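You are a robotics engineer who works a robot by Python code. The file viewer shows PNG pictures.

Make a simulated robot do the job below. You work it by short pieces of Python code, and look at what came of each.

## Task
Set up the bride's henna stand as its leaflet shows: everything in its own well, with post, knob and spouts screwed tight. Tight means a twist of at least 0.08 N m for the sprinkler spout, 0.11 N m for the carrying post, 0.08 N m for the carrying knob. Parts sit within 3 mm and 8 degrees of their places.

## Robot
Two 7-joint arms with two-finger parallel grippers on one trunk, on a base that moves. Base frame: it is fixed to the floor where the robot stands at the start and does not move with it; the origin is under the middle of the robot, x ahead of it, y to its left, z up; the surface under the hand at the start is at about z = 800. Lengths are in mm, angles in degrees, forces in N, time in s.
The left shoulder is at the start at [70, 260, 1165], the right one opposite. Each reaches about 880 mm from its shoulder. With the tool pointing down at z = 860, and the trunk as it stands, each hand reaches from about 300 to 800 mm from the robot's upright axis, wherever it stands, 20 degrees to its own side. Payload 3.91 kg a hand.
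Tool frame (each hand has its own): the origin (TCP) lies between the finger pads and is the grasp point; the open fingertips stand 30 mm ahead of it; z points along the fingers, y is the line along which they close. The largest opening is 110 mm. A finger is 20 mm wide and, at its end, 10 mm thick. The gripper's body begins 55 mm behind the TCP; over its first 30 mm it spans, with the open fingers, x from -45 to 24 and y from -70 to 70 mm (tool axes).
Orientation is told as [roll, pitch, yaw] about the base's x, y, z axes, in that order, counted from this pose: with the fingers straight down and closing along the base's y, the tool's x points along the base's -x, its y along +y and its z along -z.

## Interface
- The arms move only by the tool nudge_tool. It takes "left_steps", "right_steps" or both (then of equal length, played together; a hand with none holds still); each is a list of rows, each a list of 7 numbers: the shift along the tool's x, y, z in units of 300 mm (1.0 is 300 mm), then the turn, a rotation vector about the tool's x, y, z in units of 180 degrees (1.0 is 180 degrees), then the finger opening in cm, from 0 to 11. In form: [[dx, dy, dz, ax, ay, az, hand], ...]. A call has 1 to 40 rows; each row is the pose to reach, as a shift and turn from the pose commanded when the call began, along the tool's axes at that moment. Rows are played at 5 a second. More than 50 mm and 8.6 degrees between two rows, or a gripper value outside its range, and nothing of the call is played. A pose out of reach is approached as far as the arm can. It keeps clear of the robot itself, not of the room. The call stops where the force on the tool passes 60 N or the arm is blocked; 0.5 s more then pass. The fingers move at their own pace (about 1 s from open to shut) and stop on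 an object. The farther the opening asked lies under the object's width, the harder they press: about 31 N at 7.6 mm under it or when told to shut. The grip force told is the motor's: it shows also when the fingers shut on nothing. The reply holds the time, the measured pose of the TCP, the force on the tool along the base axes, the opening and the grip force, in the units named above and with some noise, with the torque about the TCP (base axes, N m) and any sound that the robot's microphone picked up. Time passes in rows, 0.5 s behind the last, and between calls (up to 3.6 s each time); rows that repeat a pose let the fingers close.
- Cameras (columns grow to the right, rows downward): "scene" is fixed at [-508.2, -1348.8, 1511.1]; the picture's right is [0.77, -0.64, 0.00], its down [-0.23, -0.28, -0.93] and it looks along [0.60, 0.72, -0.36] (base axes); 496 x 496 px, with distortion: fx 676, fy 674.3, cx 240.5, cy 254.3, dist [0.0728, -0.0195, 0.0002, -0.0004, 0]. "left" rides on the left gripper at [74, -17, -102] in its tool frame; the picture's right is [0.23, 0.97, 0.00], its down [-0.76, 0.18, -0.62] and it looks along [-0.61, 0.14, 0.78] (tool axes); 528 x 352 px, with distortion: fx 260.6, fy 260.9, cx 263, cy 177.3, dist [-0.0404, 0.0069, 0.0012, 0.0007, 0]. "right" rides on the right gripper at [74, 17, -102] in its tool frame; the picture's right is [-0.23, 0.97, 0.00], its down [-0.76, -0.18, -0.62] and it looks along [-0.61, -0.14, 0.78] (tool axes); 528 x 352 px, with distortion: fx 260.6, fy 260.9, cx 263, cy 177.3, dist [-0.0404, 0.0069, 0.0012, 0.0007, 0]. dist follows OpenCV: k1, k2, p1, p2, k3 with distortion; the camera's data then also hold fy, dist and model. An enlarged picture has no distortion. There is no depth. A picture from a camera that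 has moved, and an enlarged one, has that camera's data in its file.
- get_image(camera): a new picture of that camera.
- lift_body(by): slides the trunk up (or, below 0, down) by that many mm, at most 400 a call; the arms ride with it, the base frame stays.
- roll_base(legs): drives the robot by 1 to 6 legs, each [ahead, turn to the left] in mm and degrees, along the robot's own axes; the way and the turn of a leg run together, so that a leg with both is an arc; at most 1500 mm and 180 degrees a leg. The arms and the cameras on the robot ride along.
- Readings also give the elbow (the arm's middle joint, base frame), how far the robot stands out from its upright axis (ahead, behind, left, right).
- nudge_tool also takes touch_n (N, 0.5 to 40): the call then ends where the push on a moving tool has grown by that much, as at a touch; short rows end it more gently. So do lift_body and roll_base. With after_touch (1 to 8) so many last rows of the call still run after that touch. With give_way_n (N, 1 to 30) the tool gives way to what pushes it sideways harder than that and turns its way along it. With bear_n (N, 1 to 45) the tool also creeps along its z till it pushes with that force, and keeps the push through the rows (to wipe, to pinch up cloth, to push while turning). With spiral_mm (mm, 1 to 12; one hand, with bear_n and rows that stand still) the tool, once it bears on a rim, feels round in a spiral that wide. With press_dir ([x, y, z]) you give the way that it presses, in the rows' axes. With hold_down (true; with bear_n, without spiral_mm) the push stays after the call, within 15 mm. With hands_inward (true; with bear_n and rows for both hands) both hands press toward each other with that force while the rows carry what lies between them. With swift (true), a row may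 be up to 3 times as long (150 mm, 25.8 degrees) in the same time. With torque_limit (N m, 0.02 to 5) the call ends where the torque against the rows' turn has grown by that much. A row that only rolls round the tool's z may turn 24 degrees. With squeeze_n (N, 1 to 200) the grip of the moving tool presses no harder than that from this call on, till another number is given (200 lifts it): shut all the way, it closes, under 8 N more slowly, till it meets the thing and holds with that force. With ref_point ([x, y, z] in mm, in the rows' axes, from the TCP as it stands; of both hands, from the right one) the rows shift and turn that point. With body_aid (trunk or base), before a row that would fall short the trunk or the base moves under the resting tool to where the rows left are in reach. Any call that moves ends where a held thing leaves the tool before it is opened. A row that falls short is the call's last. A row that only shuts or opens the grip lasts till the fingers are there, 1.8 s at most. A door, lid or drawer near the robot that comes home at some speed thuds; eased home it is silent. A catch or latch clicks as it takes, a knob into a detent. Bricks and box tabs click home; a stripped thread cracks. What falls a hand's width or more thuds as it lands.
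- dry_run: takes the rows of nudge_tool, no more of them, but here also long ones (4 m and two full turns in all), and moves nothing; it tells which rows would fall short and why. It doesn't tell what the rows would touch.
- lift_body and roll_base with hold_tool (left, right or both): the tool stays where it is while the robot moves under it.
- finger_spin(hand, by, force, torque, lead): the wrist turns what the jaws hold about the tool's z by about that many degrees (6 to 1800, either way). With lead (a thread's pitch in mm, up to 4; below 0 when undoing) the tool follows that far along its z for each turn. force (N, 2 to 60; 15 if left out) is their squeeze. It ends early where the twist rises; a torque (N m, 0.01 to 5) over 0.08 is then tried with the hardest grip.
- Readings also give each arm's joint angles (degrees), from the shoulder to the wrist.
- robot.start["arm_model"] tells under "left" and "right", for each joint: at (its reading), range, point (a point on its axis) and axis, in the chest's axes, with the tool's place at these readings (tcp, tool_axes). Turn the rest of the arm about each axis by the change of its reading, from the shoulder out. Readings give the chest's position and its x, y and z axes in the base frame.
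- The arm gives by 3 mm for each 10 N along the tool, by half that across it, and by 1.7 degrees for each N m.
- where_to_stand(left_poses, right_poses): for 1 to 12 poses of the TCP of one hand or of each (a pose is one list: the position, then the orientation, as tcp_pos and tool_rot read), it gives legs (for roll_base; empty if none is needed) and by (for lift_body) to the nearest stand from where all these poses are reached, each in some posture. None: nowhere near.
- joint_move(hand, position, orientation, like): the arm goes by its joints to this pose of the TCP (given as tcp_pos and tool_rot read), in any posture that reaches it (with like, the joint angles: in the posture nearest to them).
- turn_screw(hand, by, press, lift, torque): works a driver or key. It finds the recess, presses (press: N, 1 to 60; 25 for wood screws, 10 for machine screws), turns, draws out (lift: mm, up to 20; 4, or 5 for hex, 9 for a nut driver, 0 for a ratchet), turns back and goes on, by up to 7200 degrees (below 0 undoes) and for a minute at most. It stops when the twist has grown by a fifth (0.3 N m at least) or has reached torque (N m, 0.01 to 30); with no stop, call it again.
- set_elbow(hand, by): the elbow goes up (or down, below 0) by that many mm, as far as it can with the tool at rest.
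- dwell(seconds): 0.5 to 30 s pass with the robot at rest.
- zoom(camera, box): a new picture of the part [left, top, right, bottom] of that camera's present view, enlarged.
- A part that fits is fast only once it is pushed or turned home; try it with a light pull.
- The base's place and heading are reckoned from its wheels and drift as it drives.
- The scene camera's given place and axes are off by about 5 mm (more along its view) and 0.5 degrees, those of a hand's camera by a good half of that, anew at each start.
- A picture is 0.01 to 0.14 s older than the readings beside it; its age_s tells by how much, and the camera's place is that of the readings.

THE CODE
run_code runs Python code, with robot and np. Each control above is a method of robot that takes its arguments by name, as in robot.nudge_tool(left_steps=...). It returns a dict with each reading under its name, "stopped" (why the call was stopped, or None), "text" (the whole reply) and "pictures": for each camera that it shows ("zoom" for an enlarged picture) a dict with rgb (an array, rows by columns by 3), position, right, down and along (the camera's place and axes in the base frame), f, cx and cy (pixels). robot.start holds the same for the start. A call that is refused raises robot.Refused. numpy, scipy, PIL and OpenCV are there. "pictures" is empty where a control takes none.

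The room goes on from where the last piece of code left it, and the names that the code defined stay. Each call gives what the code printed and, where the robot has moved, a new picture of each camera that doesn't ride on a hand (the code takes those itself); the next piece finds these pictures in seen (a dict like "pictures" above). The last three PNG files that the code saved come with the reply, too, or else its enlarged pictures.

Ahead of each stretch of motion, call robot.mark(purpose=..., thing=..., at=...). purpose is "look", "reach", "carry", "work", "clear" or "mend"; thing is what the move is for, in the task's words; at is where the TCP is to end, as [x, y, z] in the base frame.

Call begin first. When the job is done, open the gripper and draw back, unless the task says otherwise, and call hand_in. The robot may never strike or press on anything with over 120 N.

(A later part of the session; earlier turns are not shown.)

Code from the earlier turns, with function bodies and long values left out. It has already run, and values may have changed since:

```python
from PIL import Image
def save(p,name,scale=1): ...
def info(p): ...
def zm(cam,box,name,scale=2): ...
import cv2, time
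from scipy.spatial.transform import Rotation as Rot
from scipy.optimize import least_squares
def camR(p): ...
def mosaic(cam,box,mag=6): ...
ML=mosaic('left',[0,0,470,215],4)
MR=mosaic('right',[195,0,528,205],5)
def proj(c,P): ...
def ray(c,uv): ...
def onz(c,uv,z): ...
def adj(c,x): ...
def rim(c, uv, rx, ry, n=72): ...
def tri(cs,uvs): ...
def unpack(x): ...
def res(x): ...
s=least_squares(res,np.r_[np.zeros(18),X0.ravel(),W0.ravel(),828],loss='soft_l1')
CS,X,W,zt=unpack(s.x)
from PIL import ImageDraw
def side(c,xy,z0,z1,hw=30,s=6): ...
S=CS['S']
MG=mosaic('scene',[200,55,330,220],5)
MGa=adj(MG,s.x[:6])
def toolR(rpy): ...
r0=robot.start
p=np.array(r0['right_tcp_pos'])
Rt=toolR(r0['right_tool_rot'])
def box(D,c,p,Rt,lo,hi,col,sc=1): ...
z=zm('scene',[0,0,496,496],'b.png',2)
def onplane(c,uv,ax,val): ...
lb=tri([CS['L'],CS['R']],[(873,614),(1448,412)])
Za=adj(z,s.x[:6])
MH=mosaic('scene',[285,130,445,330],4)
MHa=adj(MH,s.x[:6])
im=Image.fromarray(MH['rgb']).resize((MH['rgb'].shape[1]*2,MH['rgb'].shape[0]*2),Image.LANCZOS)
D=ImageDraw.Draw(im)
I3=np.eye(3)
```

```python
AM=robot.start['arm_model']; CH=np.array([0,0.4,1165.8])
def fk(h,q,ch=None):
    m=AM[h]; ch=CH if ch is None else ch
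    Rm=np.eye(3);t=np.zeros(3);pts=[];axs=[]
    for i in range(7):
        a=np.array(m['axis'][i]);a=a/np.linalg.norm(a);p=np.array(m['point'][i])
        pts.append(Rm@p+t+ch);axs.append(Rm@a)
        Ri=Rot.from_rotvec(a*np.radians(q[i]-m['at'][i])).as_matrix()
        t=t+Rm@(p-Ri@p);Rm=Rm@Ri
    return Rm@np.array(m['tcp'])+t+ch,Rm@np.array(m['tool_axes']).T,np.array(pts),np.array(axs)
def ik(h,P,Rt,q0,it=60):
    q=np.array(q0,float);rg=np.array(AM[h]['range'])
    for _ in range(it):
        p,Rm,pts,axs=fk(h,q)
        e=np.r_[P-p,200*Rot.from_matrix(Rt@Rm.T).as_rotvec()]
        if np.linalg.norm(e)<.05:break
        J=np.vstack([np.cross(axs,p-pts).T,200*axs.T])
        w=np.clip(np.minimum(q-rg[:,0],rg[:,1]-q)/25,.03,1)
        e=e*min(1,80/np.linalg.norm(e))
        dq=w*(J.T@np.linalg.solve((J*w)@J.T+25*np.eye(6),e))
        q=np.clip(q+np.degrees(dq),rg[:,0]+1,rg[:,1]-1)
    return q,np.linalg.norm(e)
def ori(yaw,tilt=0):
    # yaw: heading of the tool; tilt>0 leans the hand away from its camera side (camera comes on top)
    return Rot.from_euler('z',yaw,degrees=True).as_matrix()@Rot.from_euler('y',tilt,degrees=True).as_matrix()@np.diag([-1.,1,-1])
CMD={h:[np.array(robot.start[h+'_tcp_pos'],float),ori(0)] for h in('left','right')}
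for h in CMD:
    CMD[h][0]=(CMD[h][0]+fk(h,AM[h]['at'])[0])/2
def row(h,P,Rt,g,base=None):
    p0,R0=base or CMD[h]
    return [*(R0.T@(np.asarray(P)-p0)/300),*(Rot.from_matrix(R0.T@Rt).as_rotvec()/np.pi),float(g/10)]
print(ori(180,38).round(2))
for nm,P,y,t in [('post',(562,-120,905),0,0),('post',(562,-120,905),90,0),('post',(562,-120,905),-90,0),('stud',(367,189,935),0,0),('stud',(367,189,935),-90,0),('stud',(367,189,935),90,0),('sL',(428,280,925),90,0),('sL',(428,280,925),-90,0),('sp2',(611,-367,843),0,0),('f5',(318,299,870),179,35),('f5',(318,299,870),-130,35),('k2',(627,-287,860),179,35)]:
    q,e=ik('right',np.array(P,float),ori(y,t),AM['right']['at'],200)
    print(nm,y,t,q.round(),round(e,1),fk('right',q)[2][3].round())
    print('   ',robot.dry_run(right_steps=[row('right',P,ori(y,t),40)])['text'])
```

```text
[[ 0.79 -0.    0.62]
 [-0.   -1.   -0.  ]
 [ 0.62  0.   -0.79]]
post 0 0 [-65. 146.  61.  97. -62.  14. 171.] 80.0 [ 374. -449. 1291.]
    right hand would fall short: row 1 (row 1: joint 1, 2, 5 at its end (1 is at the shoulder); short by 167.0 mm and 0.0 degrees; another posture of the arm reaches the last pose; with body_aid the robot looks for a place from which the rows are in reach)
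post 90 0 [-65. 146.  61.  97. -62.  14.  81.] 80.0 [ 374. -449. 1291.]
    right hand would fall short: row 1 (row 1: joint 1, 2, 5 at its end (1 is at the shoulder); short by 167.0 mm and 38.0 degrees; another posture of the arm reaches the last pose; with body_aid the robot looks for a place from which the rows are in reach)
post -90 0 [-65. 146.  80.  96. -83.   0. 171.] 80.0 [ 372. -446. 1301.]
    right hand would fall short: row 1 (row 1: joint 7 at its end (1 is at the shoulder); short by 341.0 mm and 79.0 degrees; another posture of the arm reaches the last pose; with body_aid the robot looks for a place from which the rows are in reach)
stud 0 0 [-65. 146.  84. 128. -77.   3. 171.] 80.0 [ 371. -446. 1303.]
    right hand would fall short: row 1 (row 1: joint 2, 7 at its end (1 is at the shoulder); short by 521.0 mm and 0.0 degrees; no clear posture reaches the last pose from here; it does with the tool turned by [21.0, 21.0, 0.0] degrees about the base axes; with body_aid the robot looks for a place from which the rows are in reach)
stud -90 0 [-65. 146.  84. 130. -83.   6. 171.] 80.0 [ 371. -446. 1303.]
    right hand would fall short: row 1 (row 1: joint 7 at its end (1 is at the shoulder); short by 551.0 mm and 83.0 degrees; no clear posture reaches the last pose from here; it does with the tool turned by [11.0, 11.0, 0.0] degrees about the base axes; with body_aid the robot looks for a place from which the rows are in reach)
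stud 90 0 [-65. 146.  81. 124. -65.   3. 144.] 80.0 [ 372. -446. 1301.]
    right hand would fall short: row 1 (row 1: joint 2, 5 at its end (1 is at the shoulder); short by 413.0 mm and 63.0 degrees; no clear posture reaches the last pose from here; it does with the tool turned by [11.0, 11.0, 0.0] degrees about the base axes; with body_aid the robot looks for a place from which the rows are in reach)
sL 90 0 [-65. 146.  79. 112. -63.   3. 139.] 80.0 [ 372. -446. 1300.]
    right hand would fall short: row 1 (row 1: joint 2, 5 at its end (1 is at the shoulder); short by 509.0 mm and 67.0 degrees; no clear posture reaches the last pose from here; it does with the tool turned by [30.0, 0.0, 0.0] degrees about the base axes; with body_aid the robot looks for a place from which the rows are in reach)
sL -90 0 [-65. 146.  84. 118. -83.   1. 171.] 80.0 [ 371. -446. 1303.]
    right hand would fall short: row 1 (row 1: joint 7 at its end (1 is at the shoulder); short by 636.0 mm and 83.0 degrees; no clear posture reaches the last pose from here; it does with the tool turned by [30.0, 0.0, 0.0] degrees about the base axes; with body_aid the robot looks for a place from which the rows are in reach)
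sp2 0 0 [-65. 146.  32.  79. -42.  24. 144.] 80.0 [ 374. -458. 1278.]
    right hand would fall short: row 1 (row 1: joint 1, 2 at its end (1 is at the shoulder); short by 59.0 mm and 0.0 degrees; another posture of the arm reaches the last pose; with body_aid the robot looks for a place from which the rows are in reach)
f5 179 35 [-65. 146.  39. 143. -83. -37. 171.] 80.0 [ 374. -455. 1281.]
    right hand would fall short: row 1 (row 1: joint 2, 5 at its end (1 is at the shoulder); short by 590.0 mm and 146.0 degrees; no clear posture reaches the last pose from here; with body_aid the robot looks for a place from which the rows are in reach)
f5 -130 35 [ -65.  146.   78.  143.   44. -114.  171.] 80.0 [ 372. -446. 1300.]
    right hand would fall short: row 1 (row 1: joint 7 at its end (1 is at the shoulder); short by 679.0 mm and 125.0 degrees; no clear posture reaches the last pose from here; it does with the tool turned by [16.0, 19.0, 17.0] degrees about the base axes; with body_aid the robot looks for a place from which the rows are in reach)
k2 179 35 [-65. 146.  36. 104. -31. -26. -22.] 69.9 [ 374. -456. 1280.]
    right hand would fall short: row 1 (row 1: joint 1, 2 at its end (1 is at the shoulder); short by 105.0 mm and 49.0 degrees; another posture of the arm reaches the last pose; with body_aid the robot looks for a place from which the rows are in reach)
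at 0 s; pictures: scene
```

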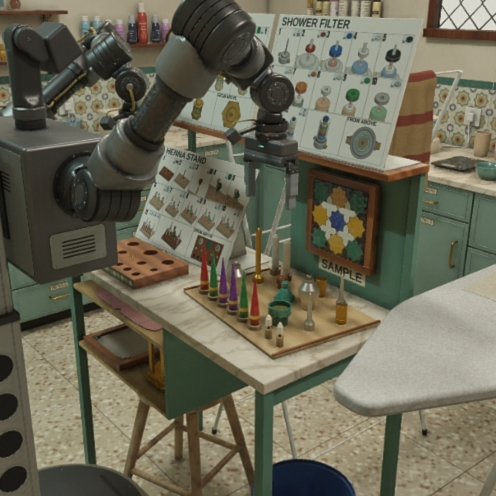

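```python
def Rz(a): return Rot.from_euler('z',a,degrees=True).as_matrix()
rng=np.random.default_rng(0)
def sols(h,P,Rt,head=0,dz=0,n=25):
    Pc=Rz(-head)@np.array(P,float)-[0,0,dz];Rc=Rz(-head)@Rt;rg=np.array(AM[h]['range']);out=[]
    for i in range(n):
        q0=rng.uniform(rg[:,0]+15,rg[:,1]-15); q0[0]=rng.uniform(20,140);q0[1]=rng.uniform(0,80)
        q,e=ik(h,Pc,Rc,q0,60)
        if e<.5: out.append((np.minimum(q-rg[:,0],rg[:,1]-q).min(),q,Rz(head)@fk(h,q)[2][3]+[0,0,dz]))
    return sorted(out,key=lambda a:-a[0])
t0=time.time()
tests=[('post',(562,-120,905),0,0),('stud',(367,189,935),90,0),('knob',(367,189,1010),90,0),('sL',(428,280,925),90,0),('sp2',(611,-367,843),0,0),('st2',(373,-412,870),150,30),('f5',(318,299,870),179,35),('k2',(627,-287,860),179,35)]
for head in (0,20,35):
    print('heading',head)
    for nm,P,y,t in tests:
        so=sols('right',P,ori(y,t),head,0,12)
        print(' ',nm,len(so),[(round(a),b.round().tolist(),c.round().tolist()) for a,b,c in so[:1]])
print(time.time()-t0)
```

```text
heading 0
  post 2 [(1, [111.0, 8.0, -129.0, 90.0, -55.0, 21.0, 171.0], [430.0, -291.0, 1282.0])]
  stud 0 []
  knob 0 []
  sL 0 []
  sp2 4 [(20, [98.0, 33.0, -124.0, 71.0, -64.0, 16.0, 130.0], [401.0, -442.0, 1197.0])]
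  st2 0 []
  f5 0 []
  k2 11 [(24, [83.0, 43.0, -95.0, 101.0, -60.0, -36.0, -39.0], [366.0, -494.0, 1126.0])]
heading 20
  post 2 [(1, [118.0, -22.0, 136.0, 114.0, 49.0, 11.0, -155.0], [420.0, 6.0, 1315.0])]
  stud 1 [(1, [100.0, -7.0, -94.0, 100.0, -83.0, 8.0, 128.0], [472.0, -21.0, 1225.0])]
  knob 1 [(15, [122.0, -8.0, -107.0, 104.0, -62.0, 26.0, 133.0], [427.0, -35.0, 1355.0])]
  sL 6 [(3, [103.0, -20.0, -107.0, 66.0, -75.0, 20.0, 107.0], [419.0, 44.0, 1235.0])]
  sp2 5 [(5, [89.0, 5.0, 101.0, 91.0, 79.0, -1.0, -166.0], [528.0, -153.0, 1154.0])]
  st2 0 []
  f5 0 []
  k2 12 [(25, [95.0, 72.0, -115.0, 119.0, -54.0, -40.0, -31.0], [408.0, -502.0, 1166.0])]
heading 35
  post 2 [(3, [122.0, -3.0, 133.0, 127.0, 40.0, 5.0, -169.0], [482.0, 16.0, 1347.0])]
  stud 3 [(21, [122.0, 1.0, -126.0, 120.0, -45.0, 13.0, 149.0], [464.0, 33.0, 1354.0])]
  knob 1 [(2, [110.0, 10.0, -91.0, 118.0, -82.0, 18.0, 144.0], [517.0, 4.0, 1293.0])]
  sL 2 [(15, [118.0, -6.0, -132.0, 94.0, -44.0, 25.0, 135.0], [448.0, 73.0, 1324.0])]
  sp2 2 [(10, [126.0, 40.0, 130.0, 105.0, 23.0, 13.0, 162.0], [548.0, -253.0, 1310.0])]
  st2 0 []
  f5 0 []
  k2 10 [(17, [69.0, 99.0, -93.0, 127.0, -48.0, -41.0, -38.0], [400.0, -499.0, 1175.0])]
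6.337489128112793
at 0 s; pictures: none, as the robot has not moved
```

```python
def fkb(h,Q):
    m=AM[h];N=len(Q);Rm=np.tile(np.eye(3),(N,1,1));t=np.zeros((N,3));pts=[];axs=[]
    for i in range(7):
        a=np.array(m['axis'][i]);a=a/np.linalg.norm(a);p=np.array(m['point'][i])
        pts.append(Rm@p+t+CH);axs.append(Rm@a)
        K=np.array([[0,-a[2],a[1]],[a[2],0,-a[0]],[-a[1],a[0],0]]);th=np.radians(Q[:,i]-m['at'][i])[:,None,None]
        Ri=np.eye(3)+np.sin(th)*K+(1-np.cos(th))*(K@K)
        t=t+np.einsum('nij,nj->ni',Rm,p-Ri@p);Rm=Rm@Ri
    return Rm@np.array(m['tcp'])+t+CH,Rm@np.array(m['tool_axes']).T,np.stack(pts,1),np.stack(axs,1)
def solsb(h,P,Rt,head=0,dz=0,n=300):
    # all postures for wrist place + tool direction; joint 7 solved afterwards
    Pc=Rz(-head)@np.array(P,float)-[0,0,dz];Rc=Rz(-head)@Rt;rg=np.array(AM[h]['range'])
    Q=rng.uniform(rg[:,0],rg[:,1],(n,7));Q[:,6]=0
    for _ in range(45):
        p,Rm,pts,axs=fkb(h,Q)
        e=np.hstack([Pc-p,200*Rot.from_matrix(Rc@Rm.transpose(0,2,1)).as_rotvec()]);en=np.linalg.norm(e,axis=1)
        e=e*np.minimum(1,150/(en+1e-9))[:,None]
        J=np.concatenate([np.cross(axs,p[:,None]-pts),200*axs],2)
        dq=np.einsum('nij,nj->ni',J,np.linalg.solve(J.transpose(0,2,1)@J+25*np.eye(6),e[...,None])[...,0])
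        Q=Q+np.degrees(dq);Q[:,:6]=np.clip(Q[:,:6],rg[:6,0],rg[:6,1]);Q[:,6]=(Q[:,6]+180)%360-180
    ok=en<.5;Q=Q[ok];mg=np.minimum(Q-rg[:,0],rg[:,1]-Q)[:,:6].min(1);el=pts[ok,3]@Rz(head).T+[0,0,dz];o=np.argsort(-mg)
    return mg[o],Q[o],el[o]
tests=[('post',(562,-120,905),0,0),('stud',(367,189,935),0,0),('knob',(367,189,1010),0,0),('sL',(428,280,925),0,0),('sp1',(476,-397,843),0,0),('sp2',(611,-367,843),0,0),('st2',(373,-412,870),150,30),('f5',(318,299,870),200,30),('k2',(627,-287,860),179,35)]
t0=time.time()
for dz in (0,130,260):
  for head in (15,30,45):
    print('dz',dz,'heading',head)
    for nm,P,y,t in tests:
        mg,Q,el=solsb('right',P,ori(y,t),head,dz,200)
        k=(Q[:,2]<60)&(Q[:,0]>-20)
        print('  ',nm,len(mg),*( [round(mg[k][0]),Q[k][0].round().astype(int),el[k][0].round().astype(int)] if k.any() else []))
print(time.time()-t0)
```

```text
dz 0 heading 15
   post 41 20 [ 112   31 -127  107  -61   11  178] [ 487 -320 1275]
   stud 13 5 [ 102  -13  -98   95  -79   11 -146] [ 447  -31 1240]
   knob 27 10 [ 121  -13 -104   98  -64   27 -142] [ 410  -42 1345]
   sL 0
   sp1 84 13 [ 114   78 -133  118  -71   -4  142] [ 327 -559 1189]
   sp2 65 16 [ 102   60 -122   89  -68    6  134] [ 421 -480 1193]
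   st2 0
   f5 3 0 [  42  -23  -82   91   23 -115 -123] [311  -5 919]
   k2 158 28 [  95   64 -114  116  -54  -38  -31] [ 405 -499 1169]
dz 0 heading 30
   post 74 14 [ 119   54 -133  122  -66    5 -177] [ 528 -334 1265]
   stud 37 23 [ 116    0 -115  114  -57   13 -127] [ 475   10 1317]
   knob 35 25 [ 125    2 -112  115  -57   24 -127] [ 456  -16 1374]
   sL 34 16 [ 108   -7 -114   84  -66   20 -148] [ 464   53 1266]
   sp1 62 20 [ 51 106 -79 124 -63  -6 137] [ 327 -540 1219]
   sp2 73 9 [ 121   86 -136   98  -75    0  131] [ 422 -491 1170]
   st2 0
   f5 0
   k2 169 19 [ 108   91 -127  125  -55  -42  -35] [ 401 -505 1154]
dz 0 heading 45
   post 57 2 [ 139   82 -144  133  -82    1 -177] [ 542 -352 1203]
   stud 35 14 [ 111   17 -111  130  -66    7 -115] [ 539   53 1290]
   knob 28 14 [ 119   20 -103  130  -70   19 -115] [ 531   25 1340]
   sL 32 25 [ 113   11 -122  104  -58   16 -133] [ 513   84 1300]
   sp1 84 20 [  42  126 -101  124  -33   -2  129] [ 367 -460 1307]
   sp2 86 35 [ 35 112 -78 105 -46   8 133] [ 445 -433 1266]
   st2 0
   f5 23 4 [ 106  -19 -120  112  -79  -12   65] [ 370  211 1247]
   k2 169 15 [  96  120 -113  129  -52  -40  -48] [ 358 -492 1136]
dz 130 heading 15
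   post 42 23 [  93   31 -124   98  -58   -2  171] [ 506 -310 1297]
   stud 17 7 [  85  -14 -104   87  -77   -4 -154] [ 449  -23 1257]
   knob 20 9 [  99  -14 -105   94  -73    7 -147] [ 448  -23 1342]
   sL 0
   sp1 72 31 [  77   73 -116  105  -53  -13  134] [ 354 -539 1250]
   sp2 91 28 [  81   54 -119   77  -54    3  129] [ 439 -454 1245]
   st2 117 10 [  70   84 -137  134   -8  -68  -38] [ 277 -582 1255]
   f5 29 4 [ 32 -19 -81  79  -4 -95 -99] [ 279  -39 1003]
   k2 140 42 [ 35  60 -58 102 -41 -49 -66] [ 349 -499 1131]
dz 130 heading 30
   post 57 21 [  89   55 -118  112  -63  -11  174] [ 544 -327 1279]
   stud 37 21 [  96   -2 -120  107  -59   -2 -134] [ 496   34 1322]
   knob 28 22 [ 107   -1 -117  112  -58    6 -129] [ 488   24 1394]
   sL 39 15 [  89   -8 -113   74  -68    5 -157] [ 471   65 1277]
   sp1 88 33 [  54   94 -104  111  -41  -14  130] [ 380 -519 1286]
   sp2 76 31 [  76   79 -116   88  -51   -1  129] [ 455 -459 1258]
   st2 102 9 [-17  86 -89 135  70 -59 -85] [ 364 -523 1241]
   f5 68 12 [  32   -7  -74   91   -5 -103  -92] [328 -23 984]
   k2 134 34 [-18  49  14 110 -49 -54 -85] [ 293 -464 1054]
dz 130 heading 45
   post 80 21 [  94   79 -126  122  -62  -16  174] [ 561 -325 1284]
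   stud 29 21 [  94   14 -119  121  -63  -10 -122] [ 545   82 1309]
   knob 30 17 [ 104   16 -114  127  -66   -1 -117] [ 545   69 1371]
   sL 24 23 [  94   11 -120   96  -61    1 -141] [ 530  102 1306]
   sp1 92 33 [-19 102 -79 111   9  -9 136] [ 514 -385 1341]
   sp2 120 50 [ 26  97 -88  93 -29   4 133] [ 497 -407 1312]
   st2 79 0 [  31   67 -146  129  -84 -106  100] [ 519 -330 1141]
   f5 45 5 [  30    6  -71  103    0 -110  -88] [379   1 972]
   k2 159 29 [-18  96 -61 115  17 -43 -52] [ 515 -388 1306]
dz 260 heading 15
   post 121 28 [  72   28 -113   79  -56  -10  156] [ 489 -298 1305]
   stud 74 9 [  64  -14 -102   68  -75  -21 -173] [ 413  -32 1264]
   knob 19 8 [  79  -15 -109   82  -72   -8 -158] [ 440  -20 1351]
   sL 0
   sp1 124 43 [  51   62 -104   84  -39  -13  124] [ 368 -500 1291]
   sp2 130 38 [  60   43 -108   50  -46    6  118] [ 438 -397 1268]
   st2 130 33 [  32   69 -114  111   18  -62  -53] [ 296 -546 1284]
   f5 11 2 [ 29 -21 -90  54   5 -73 -99] [ 249  -30 1126]
   k2 151 63 [  12   41  -33   81  -16  -44 -109] [ 280 -437 1140]
dz 260 heading 30
   post 124 32 [  70   49 -115   94  -50  -16  162] [ 539 -299 1322]
   stud 55 21 [  76   -2 -120   89  -60  -13 -149] [ 485   26 1321]
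   knob 21 20 [  89   -3 -123  101  -58   -7 -138] [ 493   39 1404]
   sL 76 13 [  67  -10 -101   49  -70  -13  180] [ 431   62 1276]
   sp1 149 54 [ 10  76 -71  90 -30 -13 122] [ 397 -487 1312]
   sp2 131 46 [  47   65 -101   66  -37    3  124] [ 471 -409 1294]
   st2 86 34 [   6   73 -108  110   46  -59  -57] [ 372 -492 1286]
   f5 58 15 [ 31  -8 -85  69   0 -82 -86] [ 315  -23 1108]
   k2 130 54 [-12  52 -20  90 -10 -41 -97] [ 320 -453 1185]
dz 260 heading 45
   post 119 39 [  55   71 -104  104  -45  -21  161] [ 564 -295 1331]
   stud 55 21 [  73   16 -117  104  -63  -23 -139] [ 535   62 1306]
   knob 36 24 [  88   13 -123  115  -60  -15 -127] [ 541   86 1396]
   sL 89 26 [  75    9 -117   78  -58   -8 -155] [ 511  100 1317]
   sp1 148 54 [-11  82 -80  90   1  -8 133] [ 488 -404 1344]
   sp2 143 64 [ 13  78 -83  72 -20   6 131] [ 510 -372 1324]
   st2 74 22 [ -20   68 -100  105   62  -56  -51] [ 430 -419 1269]
   f5 89 26 [ 31   3 -74  79 -39 -89 -45] [ 371   15 1105]
   k2 140 52 [ 10  77 -91  92  19 -39 -55] [ 502 -375 1310]
8.459825038909912
at 0 s; pictures: none, as the robot has not moved
```

```python
def sdbox(P,lo,hi):
    lo=np.array(lo,float);hi=np.array(hi,float);q=np.abs(P-(lo+hi)/2)-(hi-lo)/2
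    return np.linalg.norm(np.maximum(q,0),axis=-1)+np.minimum(q.max(-1),0)
Rleaf=Rz(4)@Rot.from_euler('y',26,degrees=True).as_matrix()
def room(P):
    Q=P@Rz(-1)
    d={'shelf':sdbox(Q,(596,-495,1145),(740,400,1170)),
       'upleaf':sdbox((Q-[615,0,1165])@Rot.from_euler('y',10,degrees=True).as_matrix(),(0,-450,0),(100,400,310)),
       'panel':sdbox(Q,(708,-490,800),(730,-75,1150)),
       'frame':sdbox(Q,(674,-410,865),(710,-170,1115)),
       'leaflet':sdbox((P-[516,-27,802])@Rleaf,(0,-2,0),(8,430,305)),
       'table':sdbox(Q,(260,-497,700),(730,375,801)),
       'iron':sdbox(P,(230,-900,700),(1200,-560,900))}
    return d
def armclear(pts):
    # pts: N x 7 x 3 joint points in the world
    ts=np.linspace(0,1,7)[None,:,None]
    segs=[(pts[:,1],pts[:,3],58),(pts[:,3],pts[:,3],68),(pts[:,3],pts[:,4],52),(pts[:,4],pts[:,5],48)]
    out=[]
    for a,b,r in segs:
        d=room(a[:,None]*(1-ts)+b[:,None]*ts); out.append(np.min([v.min(1) for v in d.values()],0)-r)
    return np.min(out,0)
def evalpose(h,P,Rt,B,n=150):
    bx,by,hd,dz=B
    mg,Q,el=solsb(h,np.array(P,float)-[bx,by,0],Rt,hd,dz,n)
    if len(Q)==0: return -99,None,None,None,None
    pts=fkb(h,Q)[2]@Rz(hd).T+[bx,by,dz]; cl=armclear(pts)
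    sc=np.minimum(mg*2,cl); sc[(Q[:,2]*(1 if h=='right' else -1)>40)&(h=='right')]=-90
    i=np.argmax(sc); return sc[i],mg[i],cl[i],Q[i],pts[i,3]
tests=[('post',(562,-120,905),0,0),('knobp',(587,-187,850),0,0),('stud',(367,189,935),0,0),('sL',(428,280,925),0,0),('sp2',(611,-367,843),0,0),('st2',(373,-412,870),170,25),('f5',(318,299,870),200,25)]
t0=time.time();R_=[]
for bx in (-100,-30):
 for by in (0,100,200):
  for hd in (0,15,30):
   for dz in (50,180):
    v=[evalpose('right',P,ori(y,t),(bx,by,hd,dz),60)[0] for nm,P,y,t in tests]
    R_.append((min(v),bx,by,hd,dz,np.round(v)))
for r in sorted(R_,key=lambda r:-r[0])[:14]: print(r)
print(time.time()-t0)
```

```text
(np.float64(6.969925531004691), -100, 0, 30, 180, array([ 7., 29., 43., 25.,  9., 56., 32.]))
(np.float64(6.2267598239567405), -100, 100, 30, 180, array([ 6., 32., 37., 43.,  9., 82., 41.]))
(np.float64(4.558749956460218), -30, 200, 15, 180, array([ 5., 31., 46., 47.,  9., 97., 38.]))
(np.float64(3.6500426797330476), -30, 100, 15, 180, array([ 4., 27., 40., 21.,  9., 67., 39.]))
(np.float64(-0.9942905420477004), -30, 200, 0, 50, array([-1.,  3., 42., 19.,  9., 75.,  4.]))
(np.float64(-1.2547588052777812), -100, 200, 30, 50, array([-1., -0., 10., 45.,  9., 72., 17.]))
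(np.float64(-2.4962871836501392), -100, 200, 15, 50, array([-2.,  6., 26., 11.,  9., 84., 22.]))
(np.float64(-5.715735153533167), -100, 100, 15, 50, array([-3., -6., 42., 20.,  9., 52., 13.]))
(np.float64(-6.0026725849701705), -30, 200, 15, 50, array([-3., -6., 30., 46.,  9., 68.,  7.]))
(np.float64(-7.915573437494295), -100, 0, 30, 50, array([-2., -8., 30., 33.,  0., 23., 11.]))
(np.float64(-14.729137498163823), -30, 200, 30, 50, array([ -7., -15.,   2.,  33.,  -8.,  68.,   5.]))
(np.float64(-17.307287553216263), -30, 100, 15, 50, array([ -7., -17.,  26.,  15.,   4.,  36.,   1.]))
(np.float64(-17.436681875476438), -100, 100, 30, 50, array([ -2., -17.,  33.,  48.,   9.,  52.,  27.]))
(np.float64(-21.82755614742439), -30, 100, 30, 50, array([-10., -22.,  31.,  43., -18.,  40.,   8.]))
13.209243059158325
at 0 s; pictures: none, as the robot has not moved
```

```python
def ori2(bear,tilt,cam='up'):
    # hand lies toward compass bearing 'bear' (deg from +x) as seen from the TCP, leaning 'tilt' from the vertical
    if cam=='up': return ori(bear,tilt)
    return ori(bear+180,-tilt)
print(ori2(180,80).round(2))
for B in [(-95,-26,30,180),(-100,50,30,180),(-100,100,30,180),(-30,200,15,180),(-70,150,20,180),(-50,130,20,200),(-100,-26,35,220)]:
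    print(B,[round(evalpose('right',P,ori(y,t),B,100)[0]) for nm,P,y,t in tests+[('knob',(367,189,1010),0,0),('k2',(627,-287,860),180,30)]])
    for nm,P,b,t in [('sR',(425,96,862),178,75),('sR',(425,96,862),178,60),('sL',(428,280,862),135,75),('sL',(428,280,862),110,70)]:
        sc,mg,cl,q,el=evalpose('left',P,ori2(b,t),B,200)
        print('    ',nm,b,t,None if q is None else (round(mg),round(cl),q.round().astype(int).tolist(),el.round().tolist()))
```

```text
[[ 0.17 -0.    0.98]
 [-0.   -1.   -0.  ]
 [ 0.98  0.   -0.17]]
(-95, -26, 30, 180) [7, 29, 45, 18, 9, 50, 29, 46, 77]
     sR 178 75 (18, 64, [31, -5, -96, 61, 42, -24, -138], [29.0, 275.0, 1022.0])
     sR 178 60 (21, 108, [37, -2, -96, 71, 26, -43, -129], [54.0, 308.0, 1044.0])
     sL 135 75 (35, 69, [53, 12, -111, 43, 22, 35, -109], [64.0, 423.0, 1109.0])
     sL 110 70 None
(-100, 50, 30, 180) [6, 30, 44, 35, 9, 68, 45, 49, 73]
     sR 178 75 (7, 64, [27, -16, -97, 50, 44, -23, -139], [34.0, 276.0, 1028.0])
     sR 178 60 (10, 108, [36, -13, -100, 62, 29, -45, -128], [68.0, 318.0, 1050.0])
     sL 135 75 (33, 69, [47, 10, -91, 52, 0, 27, -132], [50.0, 478.0, 1086.0])
     sL 110 70 None
(-100, 100, 30, 180) [6, 33, 46, 33, 9, 82, 42, 44, 74]
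     sR 178 75 None
     sR 178 60 (3, 108, [35, -20, -103, 54, 29, -46, -125], [74.0, 319.0, 1058.0])
     sL 135 75 (30, 69, [44, 7, -89, 55, -1, 21, -134], [53.0, 507.0, 1075.0])
     sL 110 70 (16, 101, [55, -7, -112, 23, 0, 57, -124], [124.0, 446.0, 1121.0])
(-30, 200, 15, 180) [5, 31, 47, 46, 9, 98, 38, 38, 74]
     sR 178 75 None
     sR 178 60 (2, 94, [32, -21, -114, 58, 54, -62, -131], [175.0, 360.0, 1046.0])
     sL 135 75 (36, 69, [43, 21, -111, 84, 30, -6, -129], [176.0, 635.0, 1073.0])
     sL 110 70 (45, 101, [46, 22, -95, 77, -6, 17, -137], [190.0, 644.0, 1090.0])
(-70, 150, 20, 180) [7, 36, 47, 48, 9, 89, 42, 17, 76]
     sR 178 75 (1, 64, [24, -22, -104, 43, 58, -31, -138], [85.0, 306.0, 1030.0])
     sR 178 60 (6, 103, [35, -17, -109, 60, 43, -57, -126], [135.0, 353.0, 1050.0])
     sL 135 75 (35, 69, [49, 17, -112, 73, 26, 4, -121], [131.0, 590.0, 1092.0])
     sL 110 70 (38, 101, [51, 15, -95, 61, -12, 30, -137], [152.0, 581.0, 1106.0])
(-50, 130, 20, 200) [11, 36, 49, 39, 9, 85, 46, 49, 77]
     sR 178 75 (5, 64, [21, -18, -102, 46, 59, -27, -141], [87.0, 302.0, 1036.0])
     sR 178 60 (9, 105, [30, -14, -106, 61, 48, -52, -135], [128.0, 344.0, 1049.0])
     sL 135 75 (36, 69, [46, 20, -111, 73, 27, 7, -123], [131.0, 579.0, 1102.0])
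     sL 110 70 (40, 101, [48, 17, -95, 61, -12, 32, -140], [155.0, 571.0, 1117.0])
(-100, -26, 35, 220) [11, 36, 52, 30, 9, 65, 39, 42, 86]
     sR 178 75 (8, 64, [27, -15, -91, 41, 36, -9, -136], [11.0, 216.0, 1065.0])
     sR 178 60 (13, 108, [35, -10, -96, 55, 22, -32, -127], [33.0, 265.0, 1083.0])
     sL 135 75 None
     sL 110 70 None
at 0 s; pictures: none, as the robot has not moved
```

```python
FR=mosaic('right',[50,80,500,300],3); FL=mosaic('left',[50,80,500,300],3)
def nominal(h):
    sg=1 if h=='right' else -1
    pos=np.array([74,17*sg,-102.])
    # axes from the start readings of both cameras, mirrored and averaged
    a=camR(MR)@ori(0); b=camR(ML)@ori(0); b=b*np.array([1,-1,1]); b[0]*=-1
    m=Rot.from_matrix([a,b]).mean().as_matrix()
    if sg<0: m=m*np.array([1,-1,1]); m[0]*=-1
    return pos,m
def toolcam(h,M,e=np.zeros(6)):
    pos,m=nominal(h); c=dict(M); c['position']=pos; c['right'],c['down'],c['along']=m; return adj(c,e)
print(nominal('right'), Rot.from_matrix(camR(MR)@ori(0)@nominal('right')[1].T).as_rotvec(degrees=True))
for h,M,fn in (('right',FR,'a.png'),('left',FL,'b.png')):
    c=toolcam(h,M); im=Image.fromarray(M['rgb']); D=ImageDraw.Draw(im)
    box(D,c,np.zeros(3),I3,(-10,55,-40),(10,65,30),'yellow');box(D,c,np.zeros(3),I3,(-10,-65,-40),(10,-55,30),'yellow')
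    im.save(fn)
```

```text
right 6 tiles (689, 1396, 3) pos sd [0. 0. 0.]
left 6 tiles (689, 1396, 3) pos sd [0. 0. 0.]
(array([  74.,   17., -102.]), array([[-0.23,  0.97,  0.  ],
       [-0.76, -0.18, -0.62],
       [-0.61, -0.14,  0.78]])) [ 0.04 -0.02  0.  ]
at 0 s; pictures: a.png, b.png
```

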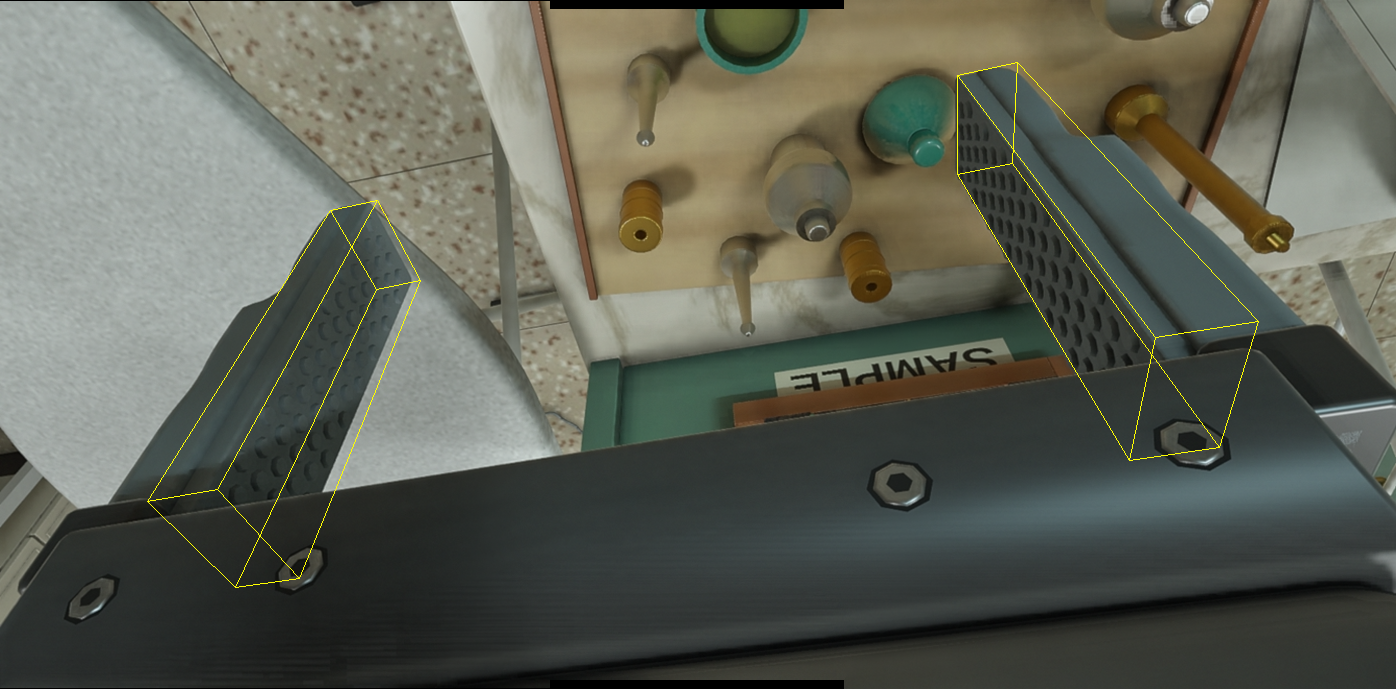

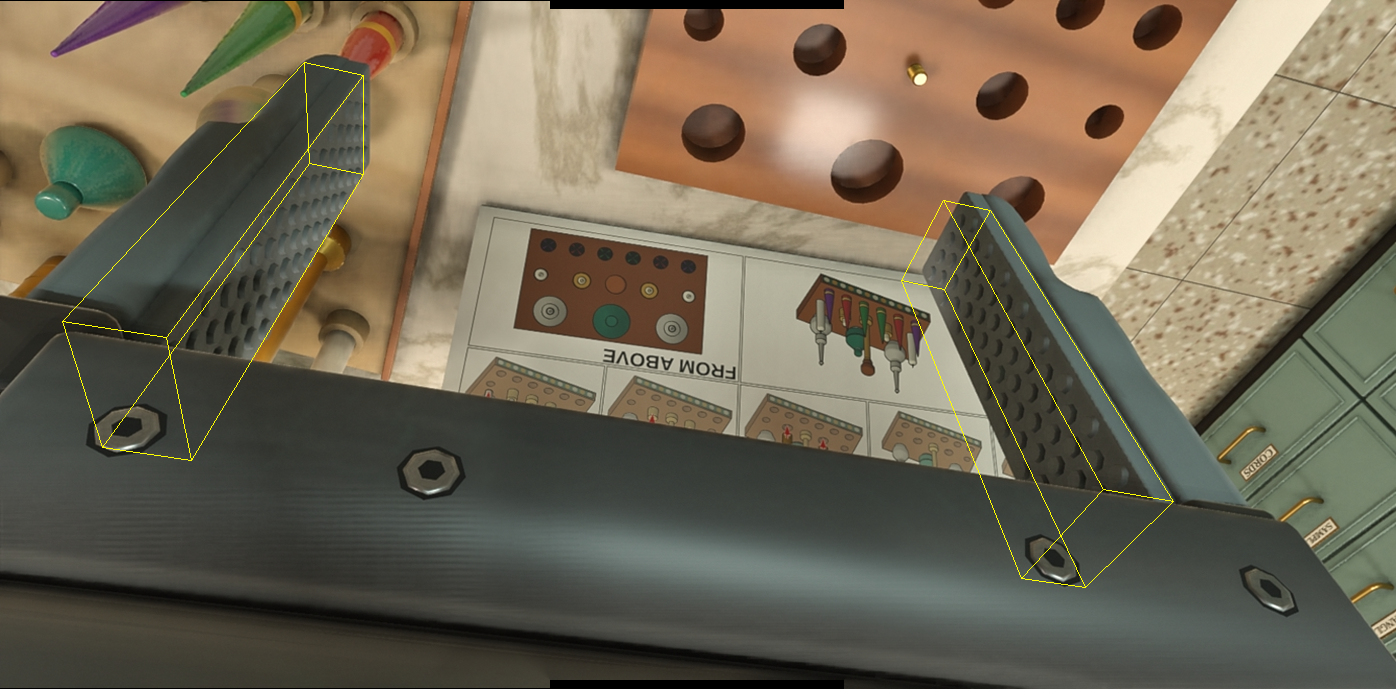

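```python
def crop(M,uv,r=30,sc=6,marks=()):
    u,v=uv; A=np.array([[sc,0,(r-u)*sc],[0,sc,(r-v)*sc]],float)
    im=Image.fromarray(cv2.warpAffine(M['rgb'],A,(int(2*r*sc),int(2*r*sc)),flags=cv2.INTER_CUBIC)); D=ImageDraw.Draw(im)
    for m in [uv]+list(marks):
        x,y=(np.array(m)-uv+r)*sc; D.line([(x-7,y),(x+7,y)],fill='red');D.line([(x,y-7),(x,y+7)],fill='red')
    return np.array(im)
fo={'right':[(91,598),(301,569),(899,484),(1192,442),(376,201),(415,283),(957,77),(958,173)],
    'left':[(127,428),(431,471),(1051,559),(1269,591),(369,68),(369,166),(967,193),(923,272)]}
rows_=[]
for h,M in (('right',FR),('left',FL)):
    rows_+= [np.hstack([crop(M,p,40,4) for p in fo[h][:4]]),np.hstack([crop(M,p,20,8) for p in fo[h][4:]])]
Image.fromarray(np.vstack(rows_)).save('a.png')
```

```text
at 0 s; pictures: a.png
```

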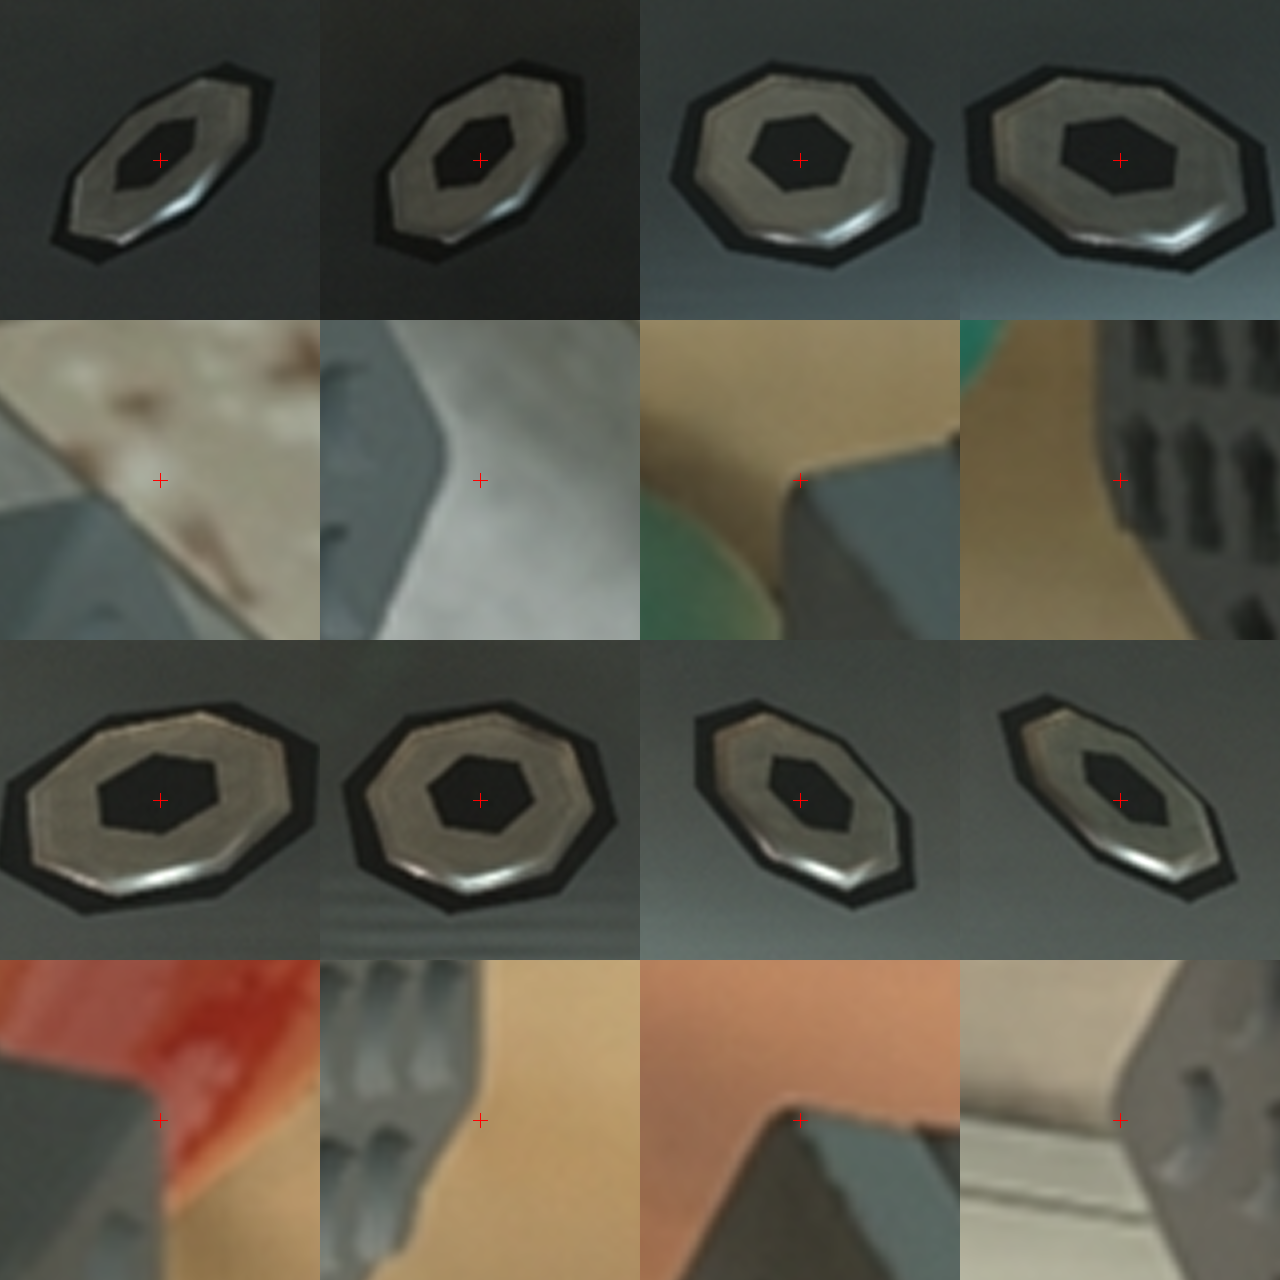

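```python
fo={'right':np.array([(89.9,596.6),(299.6,566.9),(899,482.2),(1191.8,440.9),(369.1,202.3),(411.5,279.9),(954.9,76.7),(954.6,171.7)]),
    'left':np.array([(126.7,426.5),(431.3,469.5),(1053.6,557.7),(1270.3,588.3),(369,63.6),(369.4,162.2),(964.2,190.7),(921.1,270.1)])}
def gpts(g):
    xs,zs,y1,y2,hw,zt_,yw=g
    return np.array([(xs,-y1,zs),(xs,-y2,zs),(xs,y2,zs),(xs,y1,zs),(hw,-yw,zt_),(-hw,-yw,zt_),(hw,yw,zt_),(-hw,yw,zt_)])
def rs(x):
    r=[x[0:3]/2,x[3:6]/.3,x[6:9]/2,x[9:12]/.3,[(x[16]-10)/.3,(x[17]-30)/.3,(x[18]-55)/.2]]
    for i,(h,M) in enumerate((('right',FR),('left',FL))):
        r.append(((proj(toolcam(h,M,x[6*i:6*i+6]),gpts(x[12:]))-fo[h])/np.array([.4]*4+[.9]*4)[:,None]).ravel())
    return np.concatenate(r)
sg=least_squares(rs,np.r_[np.zeros(12),22,-62,45,28,10,30,55])
sd=np.sqrt(np.diag(np.linalg.inv(sg.jac.T@sg.jac)))
print(sg.x,sg.cost);print(sd);print(rs(sg.x)[15:].reshape(-1,2).T)
EM={'right':sg.x[:6],'left':sg.x[6:12]}
for h,k in (('right','R'),('left','L')):
    pos,m=nominal(h); tc=toolcam(h,{},EM[h]); Rw=camR(CS[k]).T@camR(tc); pw=CS[k]['position']-Rw@tc['position']
    print(h,'tool in my world',pw,Rot.from_matrix(Rw@ori(0).T).as_rotvec(degrees=True),'reading',CMD[h][0])
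```

```text
[ -0.77   1.44   1.16   0.18  -0.06   0.04  -3.62  -2.07   2.2   -0.21  -0.14   0.15  23.33 -63.09  45.42  24.91   9.61  29.92  55.15] 7.002428002961306
[0.51 0.17 0.58 0.04 0.2  0.05 0.51 0.17 0.57 0.04 0.2  0.05 0.41 0.47 0.27 0.15 0.07 0.29 0.19]
[[-0.25  0.02  0.53 -0.51  0.65  0.15 -0.05  0.49 -0.36  0.41 -0.09 -0.15  0.45 -0.03  0.38  0.13]
 [ 0.19  0.24 -0.07 -0.23 -0.46 -0.64 -0.16  0.86 -0.15  0.23 -0.16  0.01  0.15  0.11 -0.    0.1 ]]
right tool in my world [ 378.09 -365.49 1146.73] [ 0.12 -0.    0.  ] reading [ 379.55 -365.95 1146.55]
left tool in my world [ 312.5    41.12 1126.34] [-0.15  0.1   0.09] reading [ 314.55   38.8  1124.7 ]
at 0 s; pictures: none, as the robot has not moved
```

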